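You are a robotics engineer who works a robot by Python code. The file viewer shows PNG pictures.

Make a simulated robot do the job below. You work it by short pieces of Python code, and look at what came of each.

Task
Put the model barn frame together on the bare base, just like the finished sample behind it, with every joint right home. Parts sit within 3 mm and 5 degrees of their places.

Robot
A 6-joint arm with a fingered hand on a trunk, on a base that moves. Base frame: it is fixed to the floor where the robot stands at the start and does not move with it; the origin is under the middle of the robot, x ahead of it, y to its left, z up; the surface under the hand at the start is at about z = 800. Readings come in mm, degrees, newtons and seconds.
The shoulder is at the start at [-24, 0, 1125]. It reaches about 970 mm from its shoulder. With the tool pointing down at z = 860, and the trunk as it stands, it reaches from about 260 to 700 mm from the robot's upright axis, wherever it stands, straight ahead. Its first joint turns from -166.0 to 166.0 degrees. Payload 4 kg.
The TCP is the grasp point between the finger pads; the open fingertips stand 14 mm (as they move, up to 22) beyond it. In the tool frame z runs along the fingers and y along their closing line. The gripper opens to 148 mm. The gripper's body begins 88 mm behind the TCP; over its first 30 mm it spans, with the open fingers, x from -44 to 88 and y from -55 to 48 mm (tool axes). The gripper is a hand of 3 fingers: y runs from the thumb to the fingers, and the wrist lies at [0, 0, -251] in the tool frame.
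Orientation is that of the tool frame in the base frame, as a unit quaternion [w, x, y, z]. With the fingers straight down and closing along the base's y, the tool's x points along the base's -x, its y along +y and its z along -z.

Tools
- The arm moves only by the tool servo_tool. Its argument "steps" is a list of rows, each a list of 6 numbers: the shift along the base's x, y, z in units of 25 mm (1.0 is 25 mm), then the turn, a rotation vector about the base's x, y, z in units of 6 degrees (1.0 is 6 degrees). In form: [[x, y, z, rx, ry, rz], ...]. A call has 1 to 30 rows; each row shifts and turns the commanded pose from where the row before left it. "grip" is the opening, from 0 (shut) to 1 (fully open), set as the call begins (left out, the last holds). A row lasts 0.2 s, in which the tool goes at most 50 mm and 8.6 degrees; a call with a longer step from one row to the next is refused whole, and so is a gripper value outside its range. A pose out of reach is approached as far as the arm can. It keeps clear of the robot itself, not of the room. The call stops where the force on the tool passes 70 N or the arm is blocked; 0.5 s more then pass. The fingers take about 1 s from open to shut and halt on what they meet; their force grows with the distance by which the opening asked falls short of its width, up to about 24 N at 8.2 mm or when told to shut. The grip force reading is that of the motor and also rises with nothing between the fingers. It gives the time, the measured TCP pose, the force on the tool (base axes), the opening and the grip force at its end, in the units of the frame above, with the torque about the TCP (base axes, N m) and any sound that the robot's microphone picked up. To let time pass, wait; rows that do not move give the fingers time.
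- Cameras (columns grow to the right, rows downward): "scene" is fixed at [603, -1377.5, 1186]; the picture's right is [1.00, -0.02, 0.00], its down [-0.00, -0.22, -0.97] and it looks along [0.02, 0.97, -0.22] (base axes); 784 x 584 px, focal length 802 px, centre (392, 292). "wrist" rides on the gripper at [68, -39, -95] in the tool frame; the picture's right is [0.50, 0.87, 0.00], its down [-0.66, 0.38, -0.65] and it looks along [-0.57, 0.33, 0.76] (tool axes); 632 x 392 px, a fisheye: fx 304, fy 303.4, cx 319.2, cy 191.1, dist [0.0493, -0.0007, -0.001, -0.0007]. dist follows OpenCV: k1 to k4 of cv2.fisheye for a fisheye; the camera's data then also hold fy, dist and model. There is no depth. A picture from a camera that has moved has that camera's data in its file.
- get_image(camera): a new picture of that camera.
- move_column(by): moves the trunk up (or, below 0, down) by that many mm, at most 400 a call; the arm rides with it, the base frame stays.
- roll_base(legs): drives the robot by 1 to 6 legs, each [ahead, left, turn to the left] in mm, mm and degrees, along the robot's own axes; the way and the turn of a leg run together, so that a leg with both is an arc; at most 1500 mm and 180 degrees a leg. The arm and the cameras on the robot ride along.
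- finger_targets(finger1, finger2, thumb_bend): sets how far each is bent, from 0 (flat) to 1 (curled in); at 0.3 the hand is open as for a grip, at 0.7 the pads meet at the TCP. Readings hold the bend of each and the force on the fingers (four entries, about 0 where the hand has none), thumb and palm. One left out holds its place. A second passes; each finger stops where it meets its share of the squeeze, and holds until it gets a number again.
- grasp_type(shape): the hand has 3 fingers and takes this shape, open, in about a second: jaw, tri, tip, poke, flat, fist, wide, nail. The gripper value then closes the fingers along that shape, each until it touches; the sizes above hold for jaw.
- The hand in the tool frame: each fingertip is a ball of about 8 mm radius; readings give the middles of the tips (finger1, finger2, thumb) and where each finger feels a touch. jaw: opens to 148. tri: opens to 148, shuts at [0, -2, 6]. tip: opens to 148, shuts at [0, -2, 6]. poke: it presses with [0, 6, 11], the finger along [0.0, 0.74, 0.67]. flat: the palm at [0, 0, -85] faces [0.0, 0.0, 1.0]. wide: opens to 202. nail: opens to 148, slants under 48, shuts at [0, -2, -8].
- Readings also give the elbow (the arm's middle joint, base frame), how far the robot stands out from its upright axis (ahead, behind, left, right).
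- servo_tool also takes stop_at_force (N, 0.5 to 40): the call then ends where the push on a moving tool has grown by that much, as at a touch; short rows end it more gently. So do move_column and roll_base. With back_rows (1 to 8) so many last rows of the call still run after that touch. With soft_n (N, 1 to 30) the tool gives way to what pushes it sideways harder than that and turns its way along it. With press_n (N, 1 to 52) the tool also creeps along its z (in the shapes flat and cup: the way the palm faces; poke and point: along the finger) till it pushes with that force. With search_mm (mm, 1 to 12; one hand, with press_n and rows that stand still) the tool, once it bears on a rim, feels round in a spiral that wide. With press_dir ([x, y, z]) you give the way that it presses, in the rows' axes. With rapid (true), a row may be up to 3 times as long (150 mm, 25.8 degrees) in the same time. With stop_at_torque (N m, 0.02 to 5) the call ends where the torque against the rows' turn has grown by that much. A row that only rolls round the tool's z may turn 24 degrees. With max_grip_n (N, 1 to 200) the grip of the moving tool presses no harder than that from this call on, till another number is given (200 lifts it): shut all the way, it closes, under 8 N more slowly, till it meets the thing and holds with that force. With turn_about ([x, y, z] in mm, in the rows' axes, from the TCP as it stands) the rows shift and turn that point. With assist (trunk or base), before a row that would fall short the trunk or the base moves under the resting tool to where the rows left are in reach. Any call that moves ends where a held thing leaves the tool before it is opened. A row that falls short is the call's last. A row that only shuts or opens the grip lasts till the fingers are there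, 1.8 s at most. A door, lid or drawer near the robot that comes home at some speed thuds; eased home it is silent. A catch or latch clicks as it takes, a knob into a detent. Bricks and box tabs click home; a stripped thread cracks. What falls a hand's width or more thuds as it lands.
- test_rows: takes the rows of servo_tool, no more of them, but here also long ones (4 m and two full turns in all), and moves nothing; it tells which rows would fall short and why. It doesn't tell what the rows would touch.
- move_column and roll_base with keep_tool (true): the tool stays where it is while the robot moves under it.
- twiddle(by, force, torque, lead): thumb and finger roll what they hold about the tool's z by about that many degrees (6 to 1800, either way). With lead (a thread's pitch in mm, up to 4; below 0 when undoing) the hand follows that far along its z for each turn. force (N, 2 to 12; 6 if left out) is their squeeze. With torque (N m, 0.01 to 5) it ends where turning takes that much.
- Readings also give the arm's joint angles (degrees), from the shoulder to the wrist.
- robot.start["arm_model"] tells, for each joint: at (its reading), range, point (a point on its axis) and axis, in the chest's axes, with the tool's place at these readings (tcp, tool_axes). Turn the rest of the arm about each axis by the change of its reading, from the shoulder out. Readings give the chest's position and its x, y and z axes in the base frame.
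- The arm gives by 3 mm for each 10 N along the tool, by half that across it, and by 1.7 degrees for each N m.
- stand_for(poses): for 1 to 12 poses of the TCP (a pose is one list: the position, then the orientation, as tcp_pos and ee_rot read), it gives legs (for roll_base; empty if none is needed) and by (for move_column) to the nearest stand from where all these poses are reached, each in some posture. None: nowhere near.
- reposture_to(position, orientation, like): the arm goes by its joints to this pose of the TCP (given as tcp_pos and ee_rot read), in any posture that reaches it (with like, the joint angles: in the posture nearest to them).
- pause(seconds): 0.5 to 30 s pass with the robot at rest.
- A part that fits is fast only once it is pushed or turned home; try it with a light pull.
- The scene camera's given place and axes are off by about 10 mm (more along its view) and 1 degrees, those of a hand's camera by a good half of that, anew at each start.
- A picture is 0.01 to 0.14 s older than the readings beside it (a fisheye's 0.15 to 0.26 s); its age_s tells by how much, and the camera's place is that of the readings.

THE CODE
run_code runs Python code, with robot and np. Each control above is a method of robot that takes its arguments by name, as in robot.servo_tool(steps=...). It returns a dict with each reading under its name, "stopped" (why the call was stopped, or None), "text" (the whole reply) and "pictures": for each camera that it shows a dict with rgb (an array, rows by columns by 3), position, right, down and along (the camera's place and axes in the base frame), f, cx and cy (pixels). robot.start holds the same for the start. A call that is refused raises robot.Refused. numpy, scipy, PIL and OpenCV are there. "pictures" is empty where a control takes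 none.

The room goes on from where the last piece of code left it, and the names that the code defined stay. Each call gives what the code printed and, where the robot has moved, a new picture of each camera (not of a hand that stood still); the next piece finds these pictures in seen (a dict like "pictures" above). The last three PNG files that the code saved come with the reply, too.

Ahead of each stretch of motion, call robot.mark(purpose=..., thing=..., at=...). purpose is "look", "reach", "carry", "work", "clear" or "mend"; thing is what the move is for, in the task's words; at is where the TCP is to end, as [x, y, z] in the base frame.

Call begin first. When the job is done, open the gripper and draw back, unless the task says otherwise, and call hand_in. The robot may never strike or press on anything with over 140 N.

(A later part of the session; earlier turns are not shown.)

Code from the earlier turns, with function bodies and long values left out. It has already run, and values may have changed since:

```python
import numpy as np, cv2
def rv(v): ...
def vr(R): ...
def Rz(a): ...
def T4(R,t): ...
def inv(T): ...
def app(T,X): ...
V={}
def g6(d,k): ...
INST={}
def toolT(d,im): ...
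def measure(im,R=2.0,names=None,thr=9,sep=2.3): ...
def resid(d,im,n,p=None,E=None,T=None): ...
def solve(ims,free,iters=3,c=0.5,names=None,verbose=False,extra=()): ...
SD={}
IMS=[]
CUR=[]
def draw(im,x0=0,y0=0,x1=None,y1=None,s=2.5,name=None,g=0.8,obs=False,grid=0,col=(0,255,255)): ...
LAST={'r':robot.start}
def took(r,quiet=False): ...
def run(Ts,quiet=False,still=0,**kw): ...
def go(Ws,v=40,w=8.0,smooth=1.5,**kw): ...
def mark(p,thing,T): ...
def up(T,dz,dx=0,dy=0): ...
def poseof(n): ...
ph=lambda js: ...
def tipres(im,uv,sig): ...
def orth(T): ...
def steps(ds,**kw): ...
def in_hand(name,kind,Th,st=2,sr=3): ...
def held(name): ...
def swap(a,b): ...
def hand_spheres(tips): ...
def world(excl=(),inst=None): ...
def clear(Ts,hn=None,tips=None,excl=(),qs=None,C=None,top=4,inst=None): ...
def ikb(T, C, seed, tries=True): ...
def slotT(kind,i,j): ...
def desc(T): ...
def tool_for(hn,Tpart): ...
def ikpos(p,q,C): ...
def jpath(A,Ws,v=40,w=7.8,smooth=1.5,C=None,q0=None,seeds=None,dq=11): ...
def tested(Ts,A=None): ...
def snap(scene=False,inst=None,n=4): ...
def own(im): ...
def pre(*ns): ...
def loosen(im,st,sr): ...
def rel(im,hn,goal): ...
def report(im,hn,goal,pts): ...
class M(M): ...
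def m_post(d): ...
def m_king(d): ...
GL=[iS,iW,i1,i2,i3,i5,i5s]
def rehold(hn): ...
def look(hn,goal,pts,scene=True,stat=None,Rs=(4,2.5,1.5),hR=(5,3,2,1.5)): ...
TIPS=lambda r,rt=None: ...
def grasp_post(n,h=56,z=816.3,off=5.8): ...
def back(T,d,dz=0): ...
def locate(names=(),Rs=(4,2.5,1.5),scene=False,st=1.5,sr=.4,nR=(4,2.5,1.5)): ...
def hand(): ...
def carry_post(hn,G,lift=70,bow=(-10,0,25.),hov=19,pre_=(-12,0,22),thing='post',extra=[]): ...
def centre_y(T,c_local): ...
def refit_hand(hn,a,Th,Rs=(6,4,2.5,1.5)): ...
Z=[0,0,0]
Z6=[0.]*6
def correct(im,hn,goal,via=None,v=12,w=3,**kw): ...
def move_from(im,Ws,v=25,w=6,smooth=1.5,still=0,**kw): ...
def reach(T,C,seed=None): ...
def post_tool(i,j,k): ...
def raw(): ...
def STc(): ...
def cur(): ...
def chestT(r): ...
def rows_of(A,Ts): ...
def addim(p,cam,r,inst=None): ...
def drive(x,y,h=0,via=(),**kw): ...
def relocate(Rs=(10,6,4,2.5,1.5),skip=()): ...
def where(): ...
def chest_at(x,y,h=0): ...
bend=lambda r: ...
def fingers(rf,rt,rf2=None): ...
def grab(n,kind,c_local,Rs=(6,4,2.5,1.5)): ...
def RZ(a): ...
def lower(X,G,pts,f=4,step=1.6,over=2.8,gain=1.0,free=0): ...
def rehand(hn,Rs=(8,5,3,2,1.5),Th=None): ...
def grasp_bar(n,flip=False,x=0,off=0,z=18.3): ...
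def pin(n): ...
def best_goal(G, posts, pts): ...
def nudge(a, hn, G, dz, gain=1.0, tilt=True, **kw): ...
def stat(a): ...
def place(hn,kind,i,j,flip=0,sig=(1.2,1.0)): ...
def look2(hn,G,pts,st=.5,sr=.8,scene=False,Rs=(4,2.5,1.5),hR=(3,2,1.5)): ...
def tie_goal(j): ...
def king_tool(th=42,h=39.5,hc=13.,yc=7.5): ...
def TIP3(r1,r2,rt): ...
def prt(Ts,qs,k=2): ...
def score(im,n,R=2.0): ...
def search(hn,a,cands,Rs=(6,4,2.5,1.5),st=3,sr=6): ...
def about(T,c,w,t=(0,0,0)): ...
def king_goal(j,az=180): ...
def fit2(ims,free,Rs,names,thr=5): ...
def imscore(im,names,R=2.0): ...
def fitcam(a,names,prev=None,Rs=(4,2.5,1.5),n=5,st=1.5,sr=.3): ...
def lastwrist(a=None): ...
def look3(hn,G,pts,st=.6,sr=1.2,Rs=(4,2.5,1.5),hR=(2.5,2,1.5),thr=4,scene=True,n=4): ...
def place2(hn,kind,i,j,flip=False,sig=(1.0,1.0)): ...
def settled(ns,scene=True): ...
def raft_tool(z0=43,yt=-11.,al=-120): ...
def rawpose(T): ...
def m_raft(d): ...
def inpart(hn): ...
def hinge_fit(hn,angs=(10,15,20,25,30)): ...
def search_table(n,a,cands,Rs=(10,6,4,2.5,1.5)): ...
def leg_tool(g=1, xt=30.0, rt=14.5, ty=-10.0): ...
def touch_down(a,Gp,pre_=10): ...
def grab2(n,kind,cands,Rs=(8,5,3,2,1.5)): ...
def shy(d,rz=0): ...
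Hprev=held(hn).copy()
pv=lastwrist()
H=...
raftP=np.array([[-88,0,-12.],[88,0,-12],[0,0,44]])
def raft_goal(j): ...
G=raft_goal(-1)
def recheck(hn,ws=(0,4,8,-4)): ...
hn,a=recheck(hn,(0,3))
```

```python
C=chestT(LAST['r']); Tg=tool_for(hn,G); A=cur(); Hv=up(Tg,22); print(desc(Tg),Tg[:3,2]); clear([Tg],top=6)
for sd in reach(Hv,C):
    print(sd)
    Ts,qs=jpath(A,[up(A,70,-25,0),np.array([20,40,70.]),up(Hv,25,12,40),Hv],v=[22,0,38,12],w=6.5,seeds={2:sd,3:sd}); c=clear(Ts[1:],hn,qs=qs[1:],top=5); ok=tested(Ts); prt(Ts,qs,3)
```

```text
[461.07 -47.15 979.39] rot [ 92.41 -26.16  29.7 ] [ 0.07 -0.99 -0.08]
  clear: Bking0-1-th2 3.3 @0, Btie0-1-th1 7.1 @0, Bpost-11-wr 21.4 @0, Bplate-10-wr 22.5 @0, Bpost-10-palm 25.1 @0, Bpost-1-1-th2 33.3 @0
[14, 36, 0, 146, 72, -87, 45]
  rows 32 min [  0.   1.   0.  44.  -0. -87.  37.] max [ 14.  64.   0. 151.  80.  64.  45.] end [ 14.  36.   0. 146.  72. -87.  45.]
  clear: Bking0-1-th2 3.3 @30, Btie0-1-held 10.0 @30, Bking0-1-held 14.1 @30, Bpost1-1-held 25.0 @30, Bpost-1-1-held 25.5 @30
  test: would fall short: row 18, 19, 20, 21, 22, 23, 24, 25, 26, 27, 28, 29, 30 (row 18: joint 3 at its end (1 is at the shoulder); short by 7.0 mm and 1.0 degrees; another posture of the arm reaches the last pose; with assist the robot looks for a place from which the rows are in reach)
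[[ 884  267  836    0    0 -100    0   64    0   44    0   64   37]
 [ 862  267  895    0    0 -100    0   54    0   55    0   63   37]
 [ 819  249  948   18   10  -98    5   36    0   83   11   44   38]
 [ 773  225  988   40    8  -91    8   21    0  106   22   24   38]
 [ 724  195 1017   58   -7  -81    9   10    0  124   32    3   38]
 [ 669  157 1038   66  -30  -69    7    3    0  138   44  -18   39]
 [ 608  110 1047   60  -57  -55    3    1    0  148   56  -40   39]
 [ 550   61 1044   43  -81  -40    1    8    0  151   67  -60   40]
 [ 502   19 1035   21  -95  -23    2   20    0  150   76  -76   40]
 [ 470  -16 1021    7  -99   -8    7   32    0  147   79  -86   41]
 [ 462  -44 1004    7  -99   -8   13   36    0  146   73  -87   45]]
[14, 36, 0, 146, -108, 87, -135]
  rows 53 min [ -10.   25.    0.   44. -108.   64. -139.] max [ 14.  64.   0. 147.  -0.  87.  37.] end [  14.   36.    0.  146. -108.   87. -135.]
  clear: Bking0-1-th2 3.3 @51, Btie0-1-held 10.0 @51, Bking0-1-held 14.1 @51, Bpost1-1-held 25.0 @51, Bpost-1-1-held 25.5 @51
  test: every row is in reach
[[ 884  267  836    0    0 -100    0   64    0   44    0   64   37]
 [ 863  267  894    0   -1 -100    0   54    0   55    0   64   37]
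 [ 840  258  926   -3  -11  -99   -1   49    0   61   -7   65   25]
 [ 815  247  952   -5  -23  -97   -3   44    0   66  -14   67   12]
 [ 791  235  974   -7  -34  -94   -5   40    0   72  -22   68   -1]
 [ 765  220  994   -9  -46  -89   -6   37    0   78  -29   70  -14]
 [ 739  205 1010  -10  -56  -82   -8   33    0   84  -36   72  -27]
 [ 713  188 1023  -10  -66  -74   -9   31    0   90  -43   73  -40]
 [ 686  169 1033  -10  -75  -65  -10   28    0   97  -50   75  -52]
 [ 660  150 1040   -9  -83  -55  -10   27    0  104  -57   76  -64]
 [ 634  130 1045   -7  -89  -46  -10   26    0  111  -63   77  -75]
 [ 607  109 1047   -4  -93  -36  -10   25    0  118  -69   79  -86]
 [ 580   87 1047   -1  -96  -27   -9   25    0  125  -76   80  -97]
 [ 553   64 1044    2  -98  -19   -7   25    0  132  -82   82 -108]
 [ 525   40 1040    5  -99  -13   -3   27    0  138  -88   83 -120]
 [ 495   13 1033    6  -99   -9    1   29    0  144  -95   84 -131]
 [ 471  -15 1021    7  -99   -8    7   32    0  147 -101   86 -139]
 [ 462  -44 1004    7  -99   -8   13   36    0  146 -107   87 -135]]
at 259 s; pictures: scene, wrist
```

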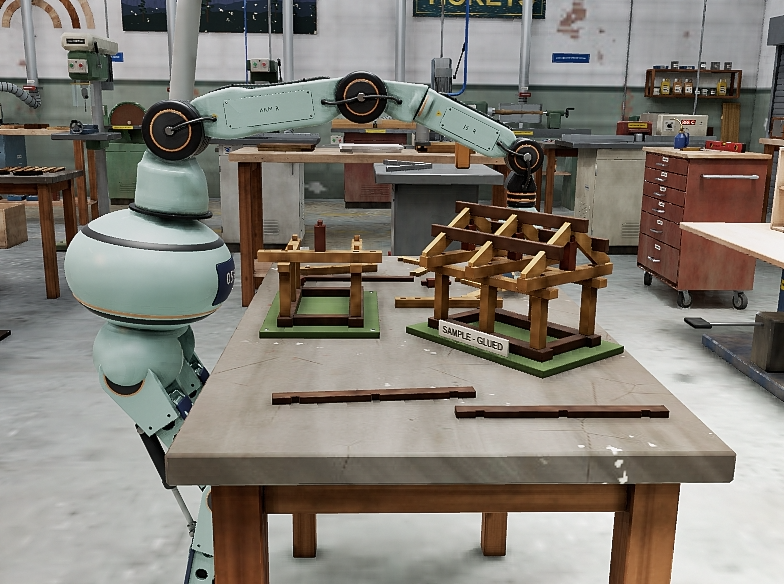

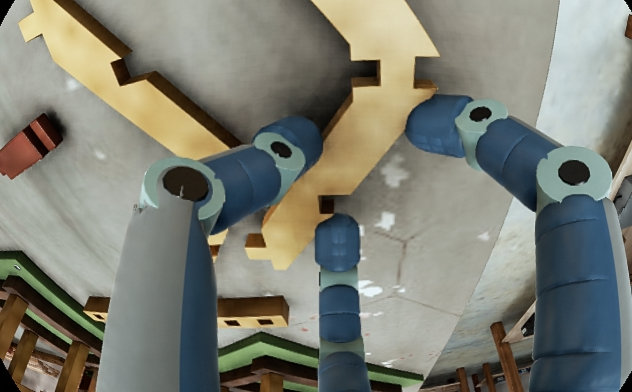

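```python
mark('carry','rafter pair',Hv)
r=go([up(cur(),26)],v=12); r=drive(189,268); hand(); a=relocate(); print(where())
hn,a=recheck(hn,(0,3))
C=chestT(LAST['r']); Tg=tool_for(hn,G); A=cur(); Hv=up(Tg,22); sd=[q for q in reach(Hv,C) if q[5]<0][0]
Ts,qs=jpath(A,[up(A,55,-25,0),np.array([45,0,50.]),up(Hv,22,15,38),Hv],v=[22,0,38,12],w=6.5,seeds={2:sd,3:sd}); c=clear(Ts[1:],hn,qs=qs[1:],top=6); ok=tested(Ts); prt(Ts,qs,3)
```

```text
t 260.1 stop None tcp [886.5, 266.6, 857.6] F [0.0, -0.1, -1.6] Tq [-0.05, -0.01, 0.0] grip 30.1 6.0
t 261.2 stop None tcp [860.8, 270.3, 857.4] F [1.0, -0.4, -1.0] Tq [-0.01, -0.02, -0.03] grip 30.0 6.6
  legs [[-25.2, 1.3, 0.0]] at [184.3, 265.7, 0.2] dt 1.1 chest [131.5, 267.0, 1128.8]
  bend [0.56, 0.56, 0.67] forces [3.5, 3.2, 0.0, 0.0, 6.6, 0.0] tips [[30.5, 15.1, 6.4], [-28.7, 15.8, 5.9], [0.1, -17.9, 8.5]] touch [[31.1, 9.1, 6.2], [-28.9, 10.2, 7.2], [0.4, -12.2, 7.8]]
n 1390 med 0.153 step 0.002
n 1390 med 0.145 step 0.02
st5.x=1.37(0.70)  st5.y=-0.80(2.32)  st5.z=-2.27(0.58)  st5.a=-0.00(0.19)  im150.0=-0.01(0.70)  im150.1=0.01(0.70)  im150.2=0.06(0.57)  im150.3=0.01(0.01)  im150.4=-0.10(0.02)  im150.5=-0.01(0.19)
(np.float64(187.87033148841658), np.float64(265.78712602993727), np.float64(0.2910124540315494))
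n 1380 med 0.141 step 0.001
  cam scores [1069, 1069] [-0.02  0.    0.07  0.01 -0.1  -0.01]
  scores [233, 230]
n 355 med 0.222 step 0.004
  tips in part [[20.0, -3.6, 69.2], [68.8, -5.0, 35.6], [25.7, -5.0, 24.6]] touch [[16.1, -4.3, 64.7], [65.6, -4.2, 30.8], [28.8, -5.2, 29.5]]
  moved [ 0.03  0.2  -0.04] rot [ 0.19 -0.08 -0.15]
  rows 31 min [  0.   9.   0.  44.  -0. -85.  36.] max [ 13.  62.   0. 144.  80.  67.  41.] end [ 13.  36.   0. 142.  73. -85.  41.]
  clear: Bking0-1-th2 3.4 @29, Btie0-1-held 10.0 @29, Bking0-1-held 14.1 @29, Bpost1-1-held 25.0 @29, Bpost-1-1-held 25.5 @29, Btie0-1-th1 26.9 @29
  test: every row is in reach
[[ 859  269  863    0    0 -100    0   62    0   44    0   67   37]
 [ 833  263  916    3    2 -100    1   51    0   59    2   62   37]
 [ 804  226  955   24   10  -97    7   36    0   83   13   42   37]
 [ 770  189  984   44    5  -89   11   24    0  102   23   22   37]
 [ 728  151 1007   59  -13  -80   12   15    0  119   34    2   37]
 [ 676  111 1024   63  -38  -67   10   10    0  131   46  -20   37]
 [ 615   70 1032   55  -64  -53    7   10    0  140   58  -42   37]
 [ 553   32 1032   36  -86  -37    4   16    0  143   69  -62   36]
 [ 497    2 1027   15  -97  -17    4   26    0  143   78  -79   36]
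 [ 470  -26 1014    7  -99   -8    8   33    0  142   78  -85   38]
 [ 461  -47 1001    7  -99   -8   13   36    0  142   73  -85   41]]
at 261 s; pictures: scene, wrist
```

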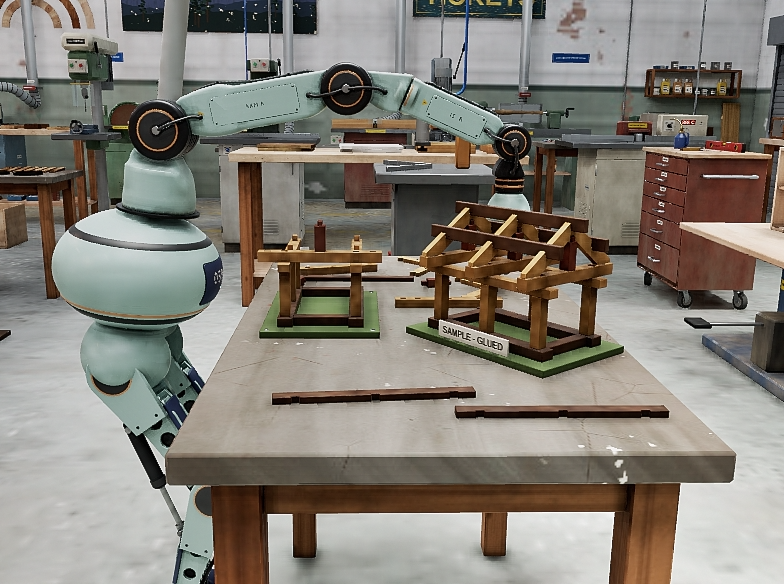

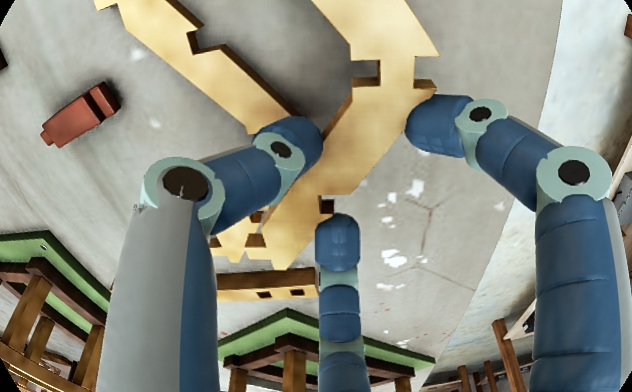

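```python
Hv=up(Tg,30,-3,14)
Ts,qs=jpath(A,[up(A,55,-25,0),np.array([45,0,50.]),up(Hv,14,15,28),Hv],v=[24,0,40,13],w=6.9,seeds={2:sd,3:sd}); c=clear(Ts[1:],hn,qs=qs[1:],top=6); ok=tested(Ts)
if ok and c>6:
    mark('carry','rafter pair',Hv); r=run(Ts,still=2); hand(); print(r['joint angles'])
    Hprev=held(hn).copy(); hn=rehold(hn); a,b=snap(True); fitcam(a,[m for m in CUR if m!=hn],None,Rs=(6,4,2.5,1.5),n=5)
    H=search(hn,a,[about(Hprev,[42,0,47],np.array([.83,0,-.56])*w) for w in (0,-3,-6,3)],Rs=(8,5,3,2,1.5)); inpart(hn); print('  moved',desc(inv(Hprev)@H)); X=report(a,hn,G,raftP)
    draw(a,name='a.png',s=2); draw(b,240,180,400,290,7,'b.png')
```

```text
rows 28 min [  0.   9.   0.  44.  -0. -85.  37.] max [ 12.  62.   0. 144.  81.  67.  41.] end [ 10.  34.   0. 144.  76. -85.  41.]
  clear: Bking0-1-th2 14.0 @26, Btie0-1-held 18.0 @26, Bking0-1-held 19.5 @26, Bpost1-1-held 30.0 @26, Bpost10-held 32.8 @17, Bpost-1-1-held 33.4 @26
  test: every row is in reach
t 267.3 stop None tcp [456.0, -32.8, 1011.2] F [0.0, 0.1, -0.3] Tq [0.0, 0.0, 0.01] grip 29.0 5.9
  bend [0.57, 0.57, 0.67] forces [3.2, 3.0, 0.0, 0.0, 6.1, 0.0] tips [[29.9, 13.8, 6.6], [-28.7, 15.8, 5.9], [0.1, -17.9, 8.5]] touch [[30.5, 8.2, 5.1], [-29.0, 10.4, 7.4], [-0.2, -11.5, 9.1]]
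[10.4, 34.5, 0.0, 143.7, 75.4, -85.5, 41.1]
n 711 med 0.302 step 0.001
  cam scores [408, 408, 408, 408, 408] [0.39 1.86 0.29 0.2  0.06 0.05]
  scores [199, 199, 197, 197]
n 316 med 0.262 step 0.007
  tips in part [[20.6, -2.6, 68.5], [69.1, -5.3, 35.7], [25.9, -6.0, 25.4]] touch [[16.9, -4.8, 64.6], [66.1, -4.6, 31.0], [29.9, -4.6, 30.2]]
  moved [ 0.22  2.29 -0.83] rot [ 2.59 -0.83 -0.26]
  rel [  4.   -11.07  30.24] rot [ 2.63 -0.99  0.02]  pts [[4.22, -10.51, 28.74], [4.2, -10.53, 31.78], [3.24, -13.09, 30.19]]
at 267 s; pictures: scene, wrist, a.png, b.png
```

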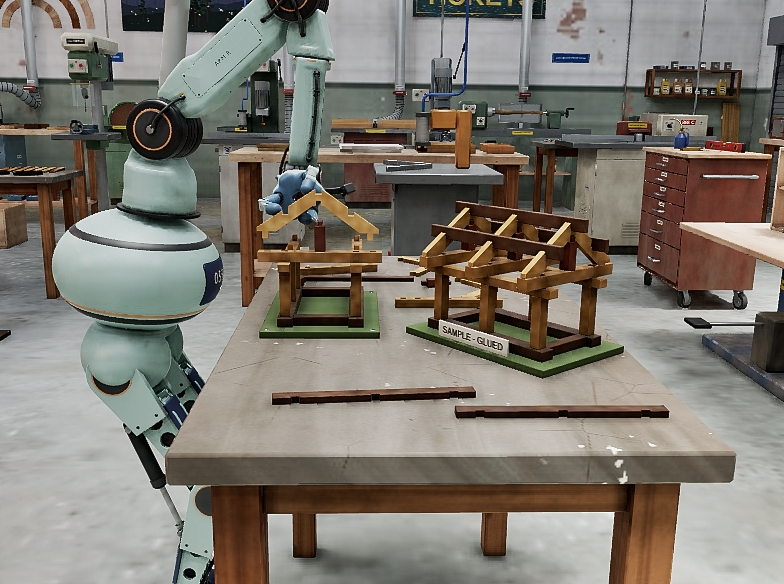

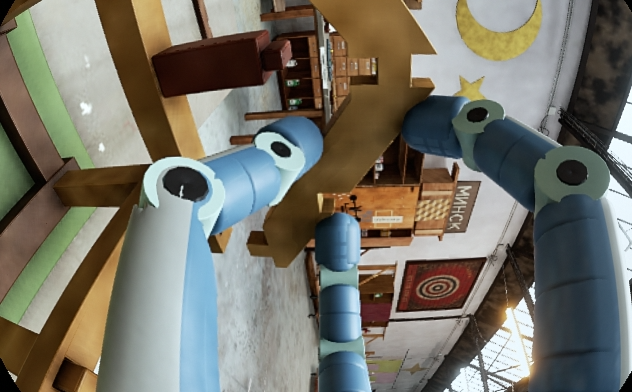

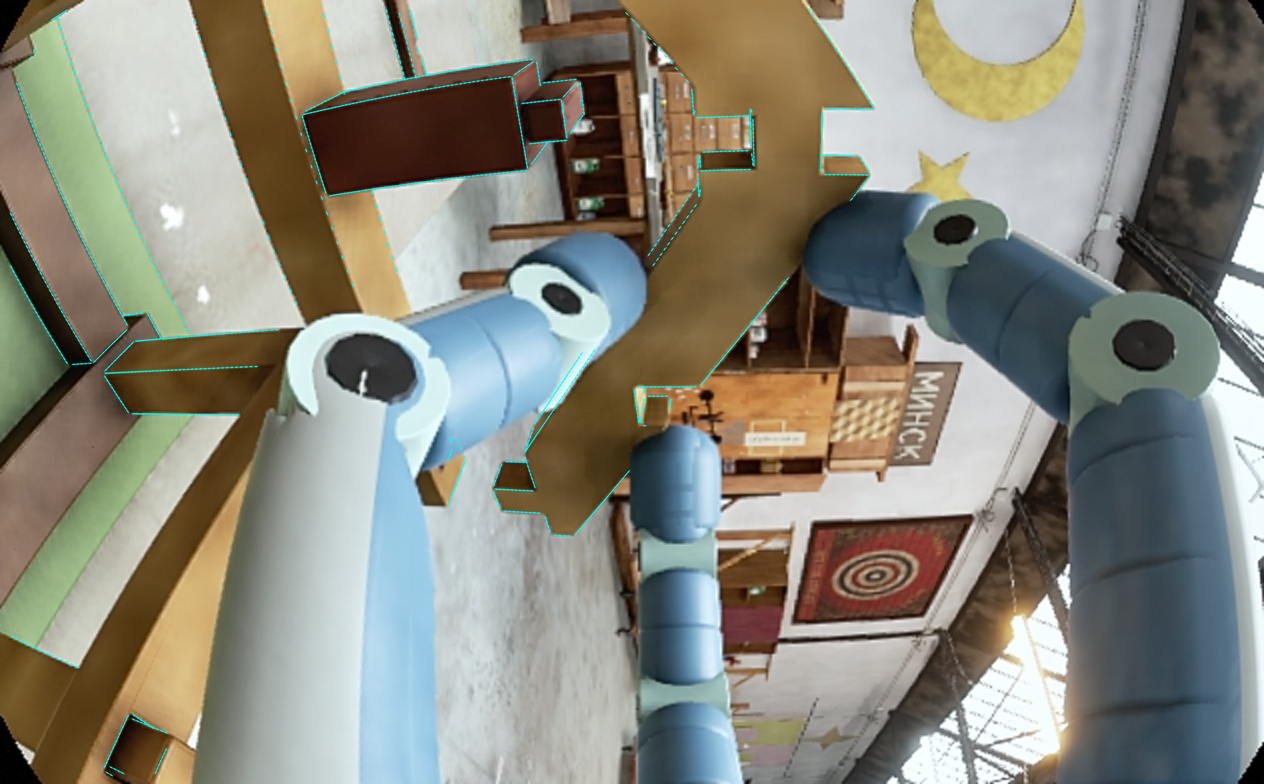

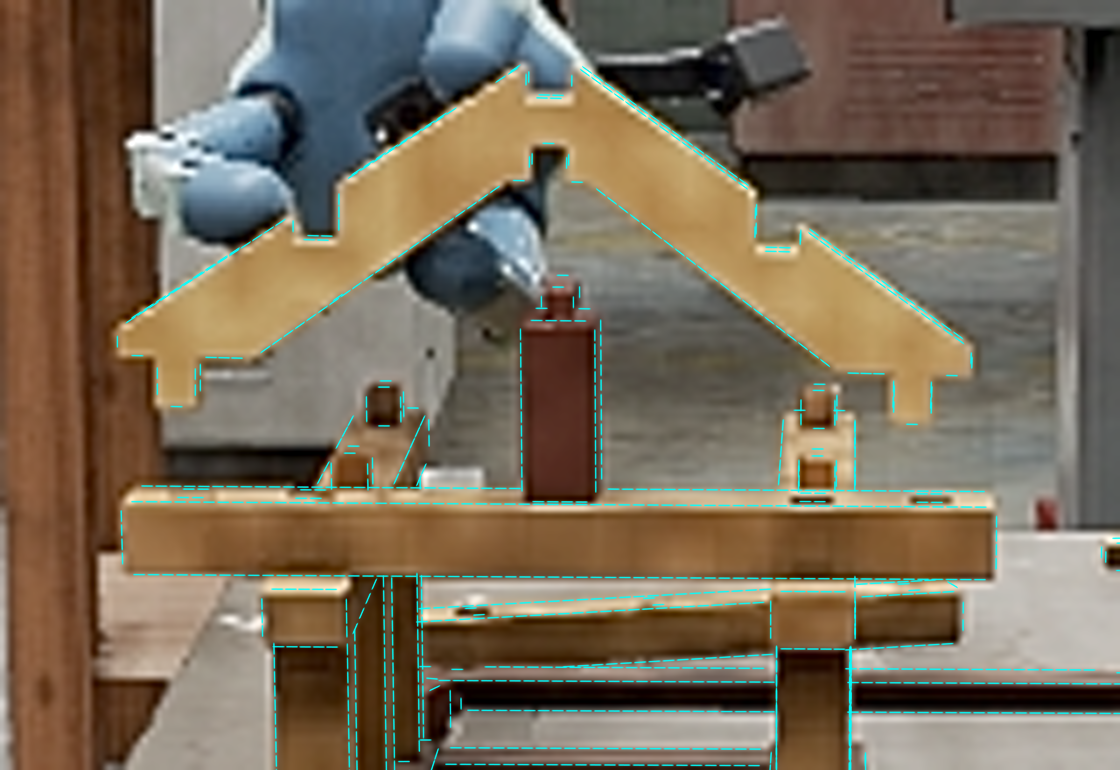

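```python
BN=[n for n in CUR if n.startswith('B')]
def refine(ims,names,hn=None,Rs=(2.5,1.5,1.5),thr=5):
    ids={'im%d'%im['id'] for im in ims if im['cam']=='wrist'}; fr_=set(names)|ids|({hn} if hn else set())
    for R in Rs:
        for im in ims: measure(im,R,thr=thr)
        solve(ims,lambda k:k.split('.')[0] in fr_,iters=3,c=max(.4,R/4),verbose=R==Rs[-1])
    for n in list(names)+([hn] if hn else []): print('  ',n,g6(V,n).round(2),[round(float(SD[f'{n}.{i}']),2) for i in range(6)])
i127=[m for m in IMS if m['id']==127 and m['cam']=='wrist'][0]; i127['inst']=[n for n in i127['inst'] if n not in('R2','R3')]
refine([a,b,i127],BN,hn); print(g6(V,'im%d'%a['id'])); G=raft_goal(-1); X=report(a,hn,G,raftP)
for n,o in a['obs'].items(): print(n,len(o['ei']),np.median(np.abs(resid(V,a,n))).round(2))
draw(a,100,0,460,300,3.5,'a.png');
```

```text
n 5083 med 0.156 step 0.042
n 5097 med 0.155 step 0.009
   Bpost1-1 [-0.34 -0.18 -0.    0.    0.   -0.09] [0.11, 0.45, 0.05, 0.04, 0.04, 0.72]
   Bpost11 [-0.34 -0.04 -0.    0.   -0.   -0.17] [0.16, 0.48, 0.05, 0.04, 0.04, 1.07]
   Bpost10 [-0.3   0.    0.   -0.    0.    0.05] [0.15, 0.5, 0.05, 0.04, 0.04, 0.96]
   Bpost-1-1 [-0.33  0.13 -0.    0.   -0.01 -0.28] [0.11, 0.15, 0.05, 0.04, 0.04, 0.84]
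   Bpost-10 [-0.14  0.24 -0.   -0.    0.   -0.22] [0.21, 0.15, 0.05, 0.04, 0.04, 1.01]
   Bpost-11 [-0.04  0.31 -0.01 -0.   -0.    0.21] [0.22, 0.39, 0.05, 0.04, 0.04, 1.21]
   Bplate-10 [ 0.48 -0.13  0.   -0.    0.03 -0.13] [0.14, 0.14, 0.05, 0.04, 0.04, 0.1]
   Bplate10 [ 0.4   0.26 -0.02 -0.    0.01 -0.02] [0.59, 0.15, 0.05, 0.04, 0.04, 0.08]
   Btie0-1 [-0.46  0.46 -0.02 -0.   -0.01  0.05] [0.17, 0.13, 0.05, 0.04, 0.04, 0.2]
   Bking0-1 [-0.53  0.63 -0.02  0.    0.01 -0.61] [0.09, 0.15, 0.05, 0.04, 0.04, 0.28]
   R3h70_ [ 0.    0.03  0.01 -0.03  0.01 -0.02] [0.04, 0.26, 0.03, 0.23, 0.04, 0.16]
[ 0.14  1.9  -0.3   0.14  0.12  0.05]
  rel [  4.06 -11.18  30.23] rot [ 2.68 -0.99 -0.1 ]  pts [[4.28, -10.43, 28.72], [4.25, -10.82, 31.76], [3.29, -13.24, 30.17]]
base 185 0.14
Bpost1-1 6 0.06
Bpost-1-1 123 0.17
Bpost-10 28 0.08
Bplate-10 17 0.06
Btie0-1 64 0.21
Bking0-1 270 0.21
U1 40 0.11
R3h70_ 321 0.27
at 267 s; pictures: a.png
```

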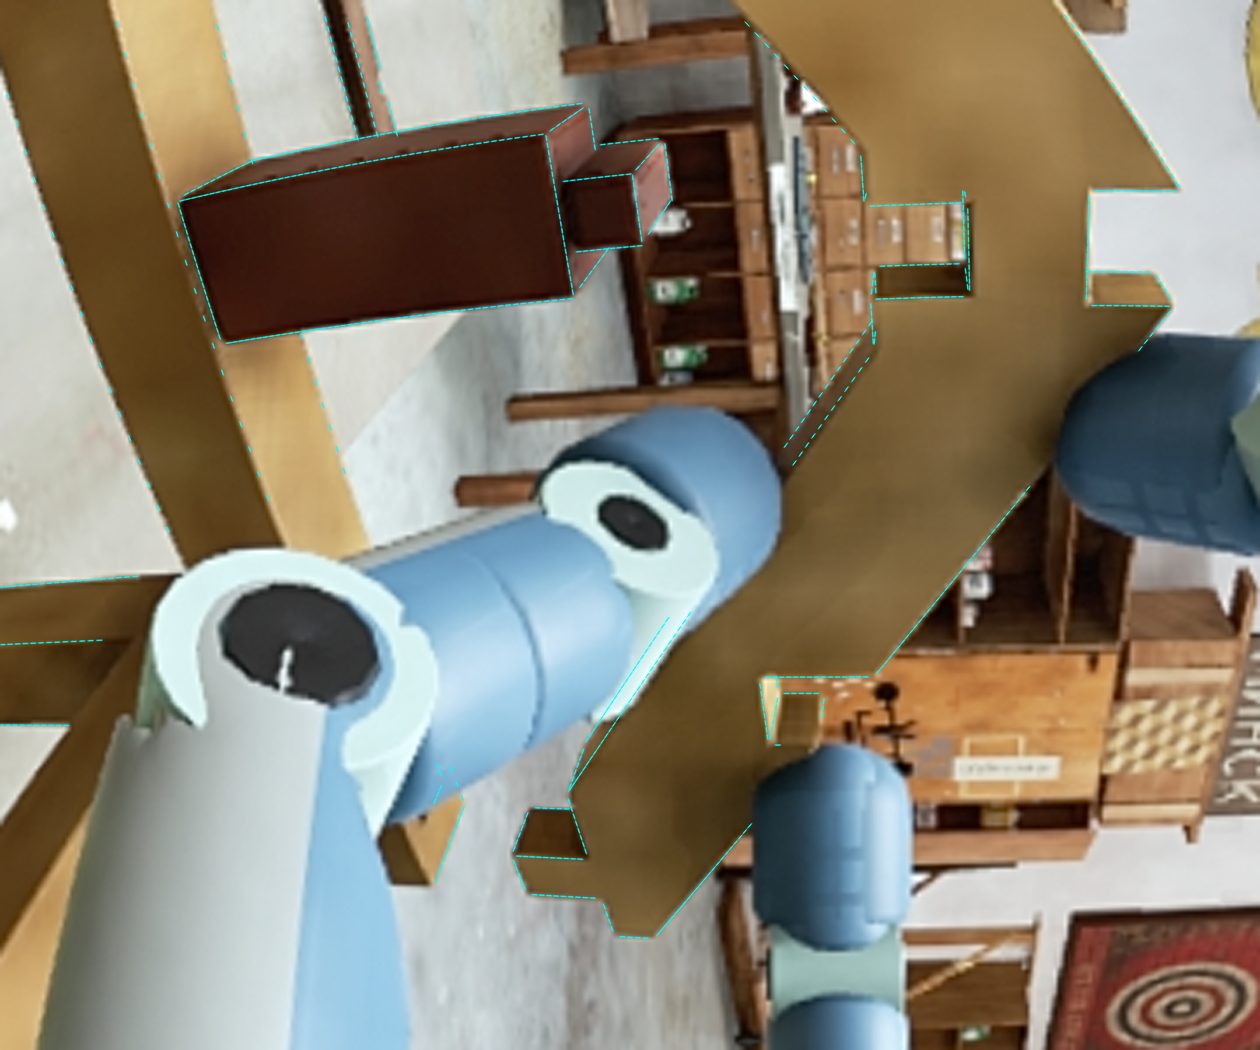

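```python
GL.append(a)
def look4(hn,G,pts,extra=(),st=1.0,sr=1.5,hR=(5,3,2,1.5),ims=()):
    H=held(hn); hn=rehold(hn); in_hand(hn,INST[hn][0],H,st=st,sr=sr); pv=lastwrist(); a,b=snap(True)
    fitcam(a,[m for m in CUR if m!=hn],pv,n=3); fit2([a],pre(hn),hR,[hn],5); fit2([a,b],pre(hn),(1.5,),[hn],5)
    X=report(a,hn,G,pts); print('  moved in hand',desc(inv(H)@held(hn))); return hn,a,b,X
r=nudge(a,hn,G,15.5,gain=.95); hn,a,b,X=look4(hn,G,raftP); stat(a); hand(); inpart(hn)
draw(a,100,0,460,300,3.5,'a.png'); draw(b,240,180,400,290,7,'b.png');
```

```text
t 268.6 stop None tcp [461.5, -45.6, 996.7] F [-0.3, -0.5, -1.2] Tq [0.02, 0.01, 0.02] grip 29.0 5.9
n 797 med 0.16 step 0.0
  cam scores [561, 561, 511] [-0.51  1.78 -1.27  0.05  0.08  0.05]
n 314 med 0.331 step 0.036
n 412 med 0.3 step 0.018
  rel [-0.56 -0.87 15.47] rot [ 0.3   0.04 -0.21]  pts [[-0.57, -0.49, 15.53], [-0.57, -1.13, 15.41], [-0.54, -1.1, 15.47]]
  moved in hand [ 0.   -0.17 -0.13] rot [ 0.21 -0.11  0.12]
  cmd [  3.55 -12.39 -14.74] [ 2.58 -0.86  0.1 ] err [ 0.68  0.35 -0.02] [ 0.05 -0.2  -0.32] [12.7, 35.2, 0.0, 142.4, 72.9, -82.6, 41.8]
  bend [0.57, 0.57, 0.67] forces [3.2, 2.9, 0.1, 0.1, 6.1, 0.0] tips [[29.9, 13.8, 6.6], [-28.7, 15.8, 5.9], [0.1, -17.9, 8.5]] touch [[30.0, 8.0, 6.3], [-29.2, 9.6, 7.4], [0.2, -12.3, 9.1]]
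  tips in part [[20.7, -2.3, 68.6], [69.2, -5.2, 35.7], [25.9, -5.8, 25.5]] touch [[17.2, -3.3, 64.1], [65.8, -4.5, 30.3], [29.1, -4.5, 29.9]]
at 269 s; pictures: scene, wrist, a.png, b.png
```

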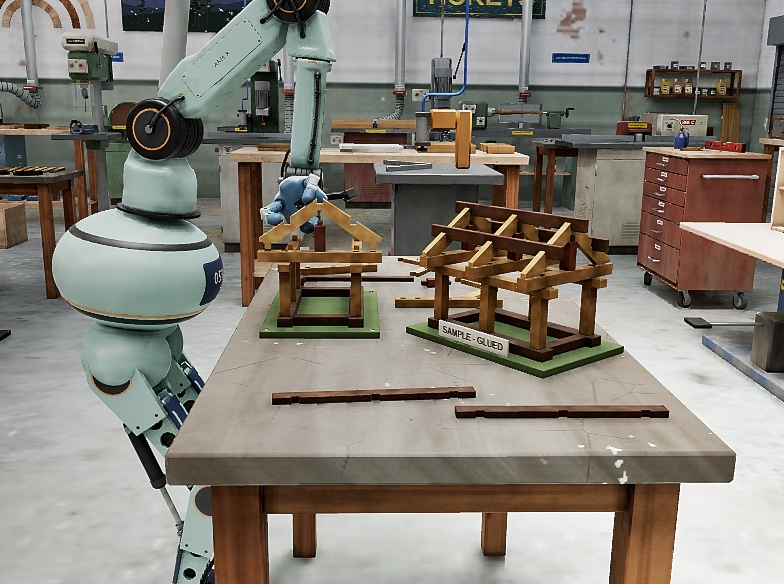

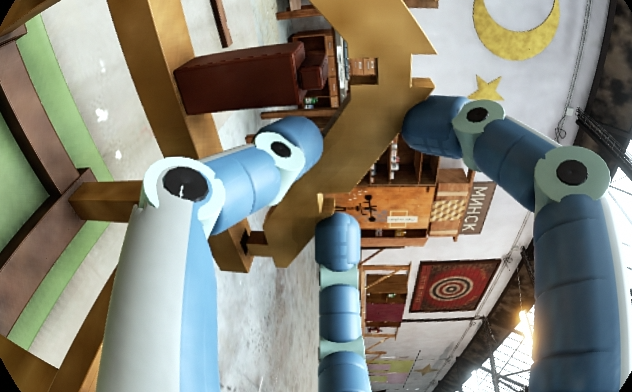

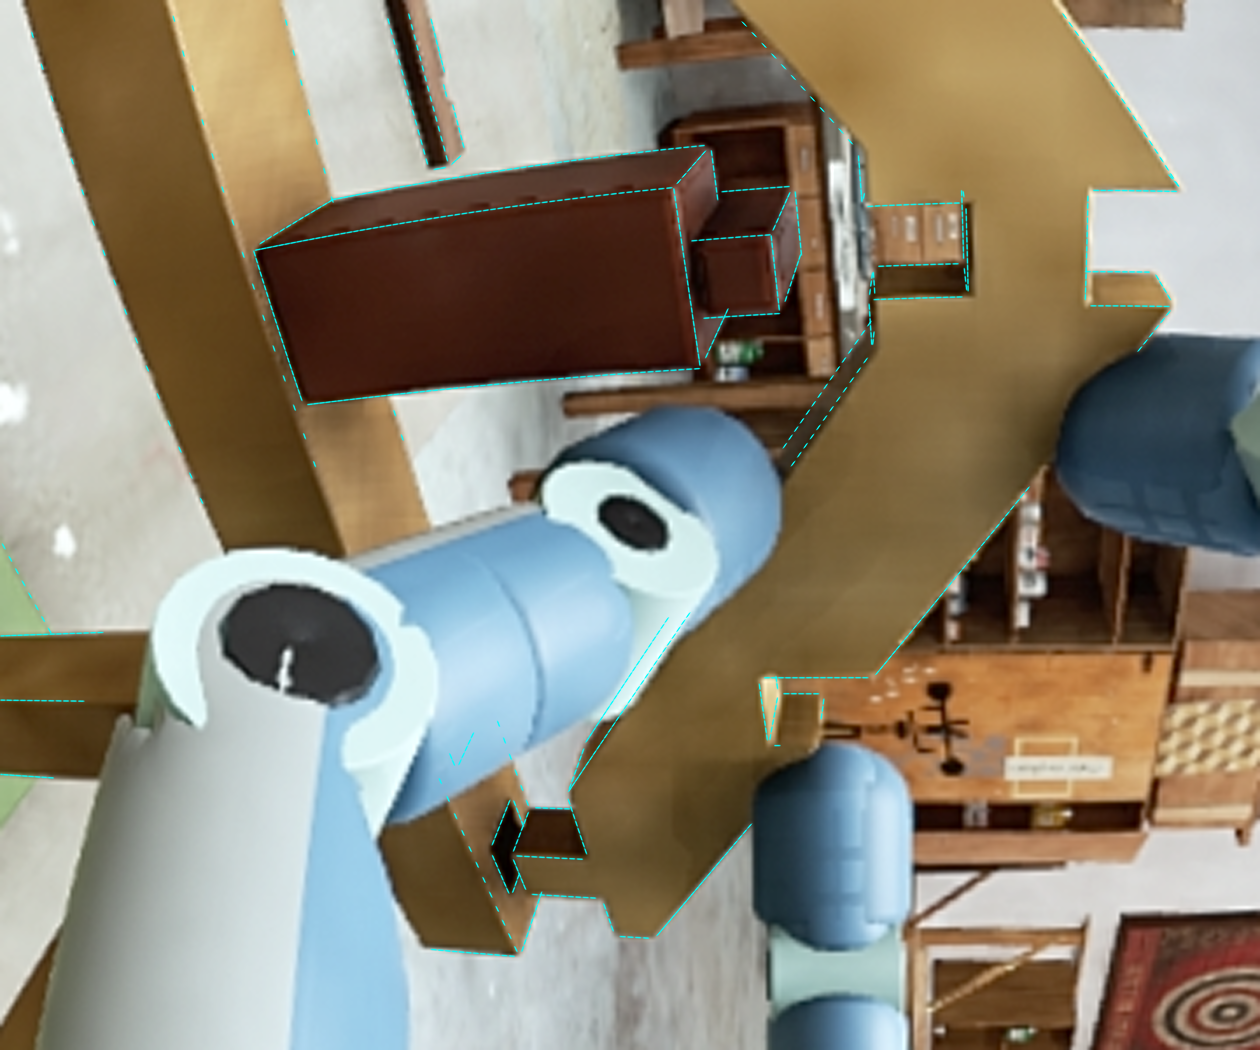

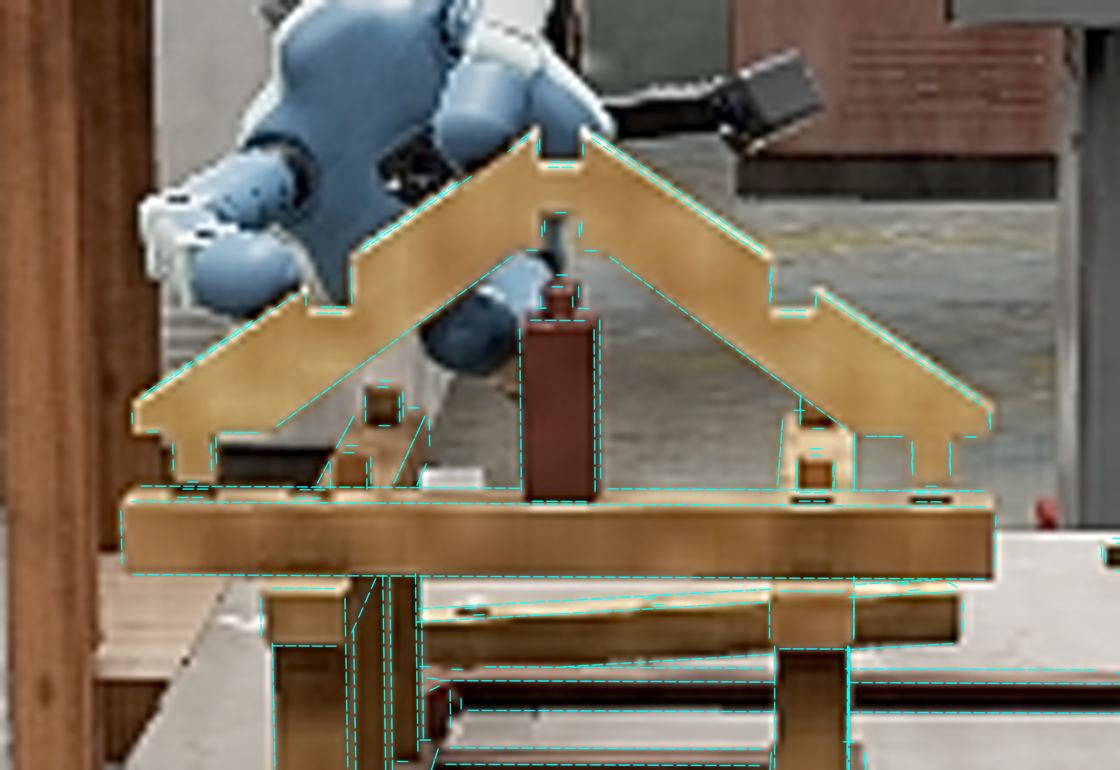

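```python
mark('work','rafter pair',tool_for(hn,G))
def corr_rows(X,G,pts,a,hn,dz,gain=1.,n=4,first=.8):
    # rows: take out the sideways error and yaw at once, then go down to dz
    Tt=toolT(V,a); w=vr(X[:3,:3]); c=pts[:2].mean(0); e=app(X,c)-c; P=INST[hn][1](V,a)
    Rw=G[:3,:3]@rv([0,-w[1]*gain,-w[2]*gain])@G[:3,:3].T; cw=app(P,c); d=G[:3,:3]@np.r_[-e[:2]*gain,0]
    B=T4(Rw,cw-Rw@cw+d)@Tt; tot=e[2]-dz
    return rows_of(Tt,[up(B,-first)]+[up(B,-first-(tot-first)*(k+1)/n) for k in range(n)])
r=took(robot.servo_tool(steps=corr_rows(X,G,raftP,a,hn,9.5,n=5)+[Z6]*2,stop_at_force=2.0))
hn,a,b,X=look4(hn,G,raftP); hand(); inpart(hn)
draw(a,100,0,460,300,3.5,'a.png'); draw(b,240,180,400,290,7,'b.png');
```

```text
t 270.4 stop None tcp [461.0, -47.2, 990.9] F [-0.4, -0.1, -0.3] Tq [0.0, 0.03, 0.03] grip 29.0 6.3
n 789 med 0.162 step 0.0
  cam scores [554, 554, 554] [-0.35  1.67 -0.77  0.08  0.12  0.04]
n 303 med 0.284 step 0.005
n 402 med 0.25 step 0.008
  rel [ 0.26  1.03 10.39] rot [ 0.26  0.12 -0.44]  pts [[0.24, 1.76, 10.57], [0.24, 0.42, 10.21], [0.35, 0.83, 10.39]]
  moved in hand [0.05 0.61 0.14] rot [ 0.01  0.09 -0.32]
  bend [0.57, 0.57, 0.67] forces [3.2, 2.8, 0.0, 0.0, 6.1, 0.1] tips [[29.9, 13.8, 6.6], [-28.7, 15.8, 5.9], [0.1, -17.9, 8.5]] touch [[30.0, 8.3, 6.5], [-29.6, 9.7, 7.0], [0.2, -11.8, 9.1]]
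  tips in part [[20.5, -2.8, 68.5], [69.1, -5.4, 35.7], [25.9, -6.3, 25.4]] touch [[17.2, -3.6, 64.2], [66.2, -5.2, 30.1], [29.4, -4.9, 30.2]]
at 270 s; pictures: scene, wrist, a.png, b.png
```

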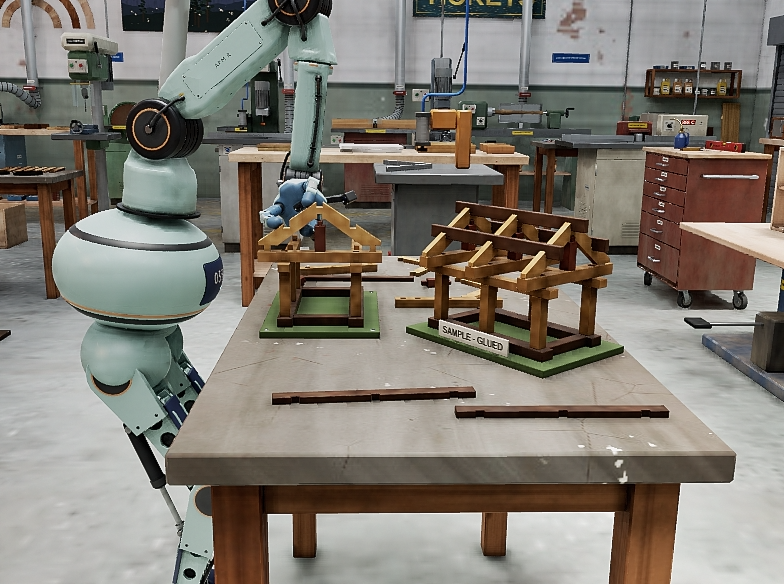

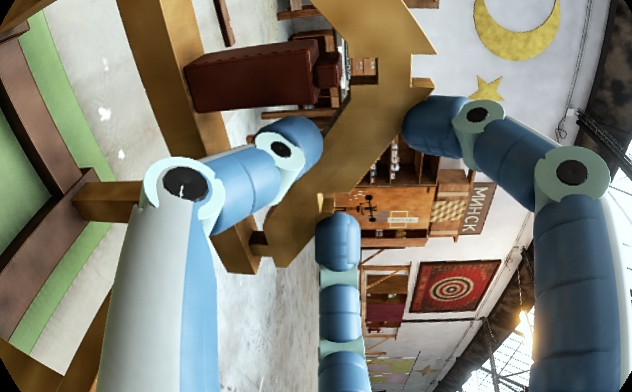

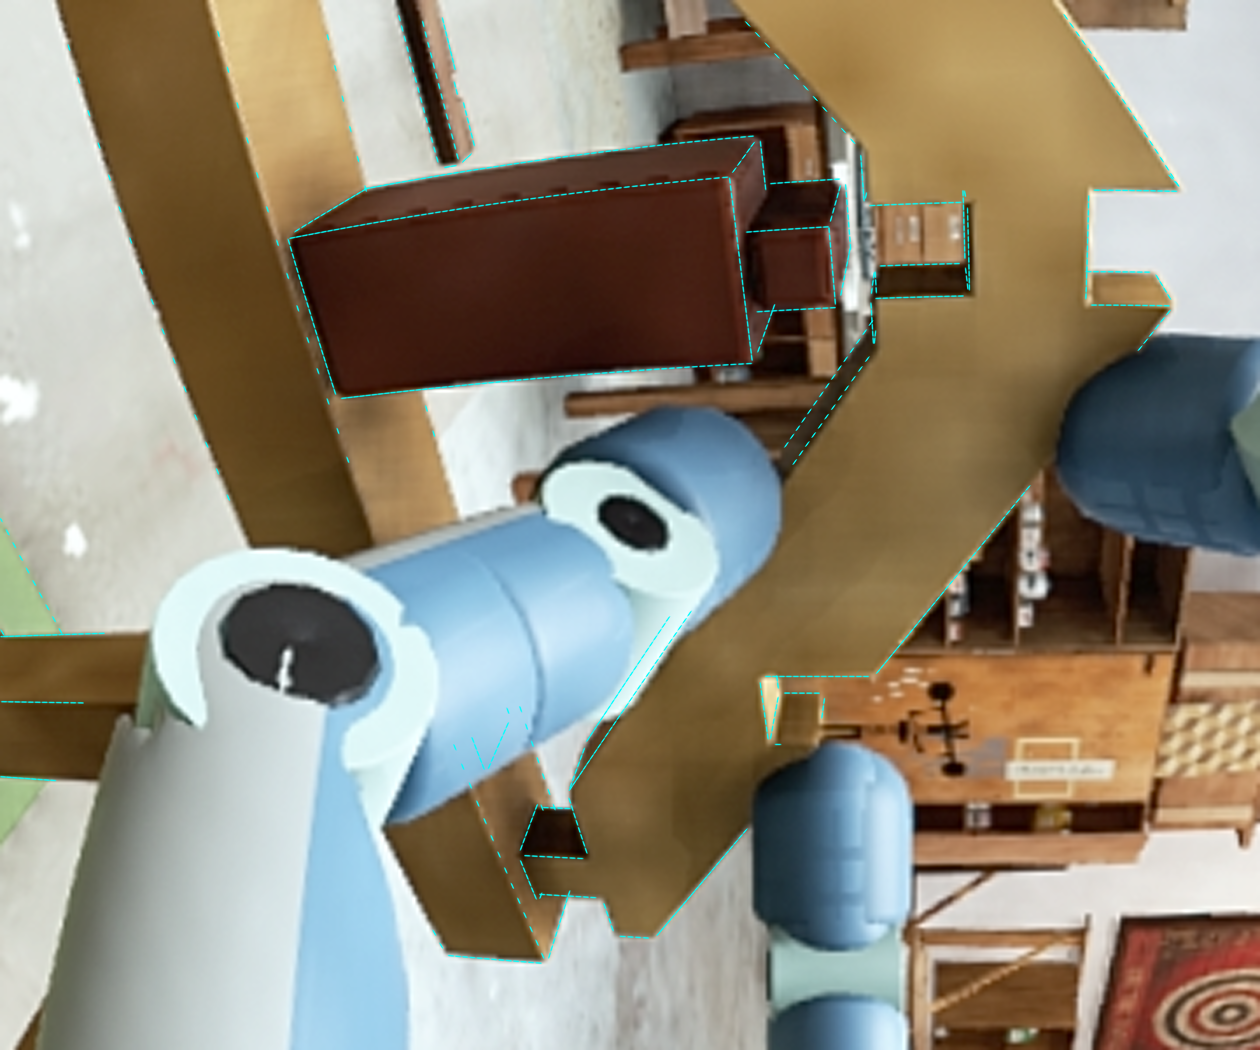

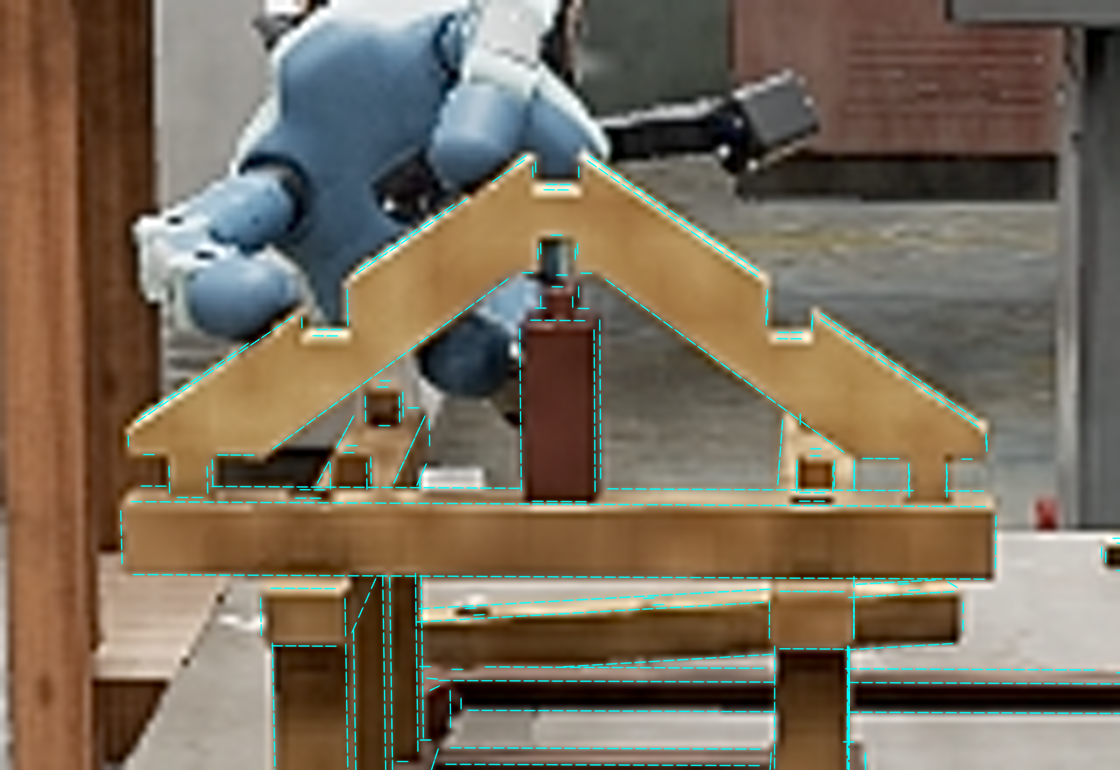

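```python
r=steps([[.1,.3,-1.1]]+[[0,0,-1.2]]*4+[Z],stop_at_force=2.0)
hn,a,b,X=look4(hn,G,raftP)
if r['stopped'] is None and X[2,3]<6 and abs(vr(X[:3,:3])[1])<.6:
    n_=int(np.ceil((X[2,3]+1.3)/1.2)); r=steps([[0,0,-1.2]]*n_+[Z],stop_at_force=2.5)
    hn,a,b,X=look4(hn,G,raftP)
hand(); inpart(hn)
draw(a,100,0,460,300,3.5,'a.png'); draw(b,240,180,400,290,7,'b.png');
```

```text
t 271.9 stop None tcp [460.6, -46.9, 982.8] F [0.1, 0.6, 0.0] Tq [0.0, -0.02, 0.03] grip 29.0 5.7
n 759 med 0.169 step 0.002
  cam scores [517, 517, 357] [ 0.78  3.07 -1.2   0.05  0.11 -0.01]
n 277 med 0.302 step 0.024
n 359 med 0.317 step 0.005
  rel [0.34 1.62 4.14] rot [ 0.45  0.12 -0.67]  pts [[0.32, 2.74, 4.33], [0.31, 0.69, 3.96], [0.42, 1.28, 4.14]]
  moved in hand [0.03 0.52 0.02] rot [ 0.18  0.03 -0.22]
t 273.9 stop stopped in row 6: the held thing left the tool; the commanded pose is now the measured one tcp [461.0, -46.4, 978.4] F [-1.0, 0.5, -0.3] Tq [0.01, 0.03, 0.0] grip 28.1 0.4
n 653 med 0.252 step 0.015
  cam scores [360, 357, 319] [-1.16  1.53 -0.88  0.05  0.15  0.34]
n 122 med 0.336 step 0.039
n 153 med 0.362 step 0.049
  rel [ 2.73  2.74 -1.12] rot [-2.77 -0.35  0.5 ]  pts [[2.81, 1.37, -1.63], [2.8, 2.94, -0.59], [2.45, 4.86, -1.18]]
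  moved in hand [1.94 1.57 1.38] rot [-3.29 -0.86  1.24]
  bend [0.55, 0.55, 0.68] forces [0.0, 0.5, 0.0, 0.1, 0.0, 0.0] tips [[32.1, 17.2, 6.1], [-30.6, 17.6, 5.6], [0.4, -11.0, 4.8]] touch [None, [-32.2, 13.8, 12.3], None]
  tips in part [[19.7, -9.0, 70.5], [70.0, -10.7, 33.1], [28.1, -13.2, 29.1]] touch [None, [68.8, -4.4, 28.6], None]
at 274 s; pictures: scene, wrist, a.png, b.png
```

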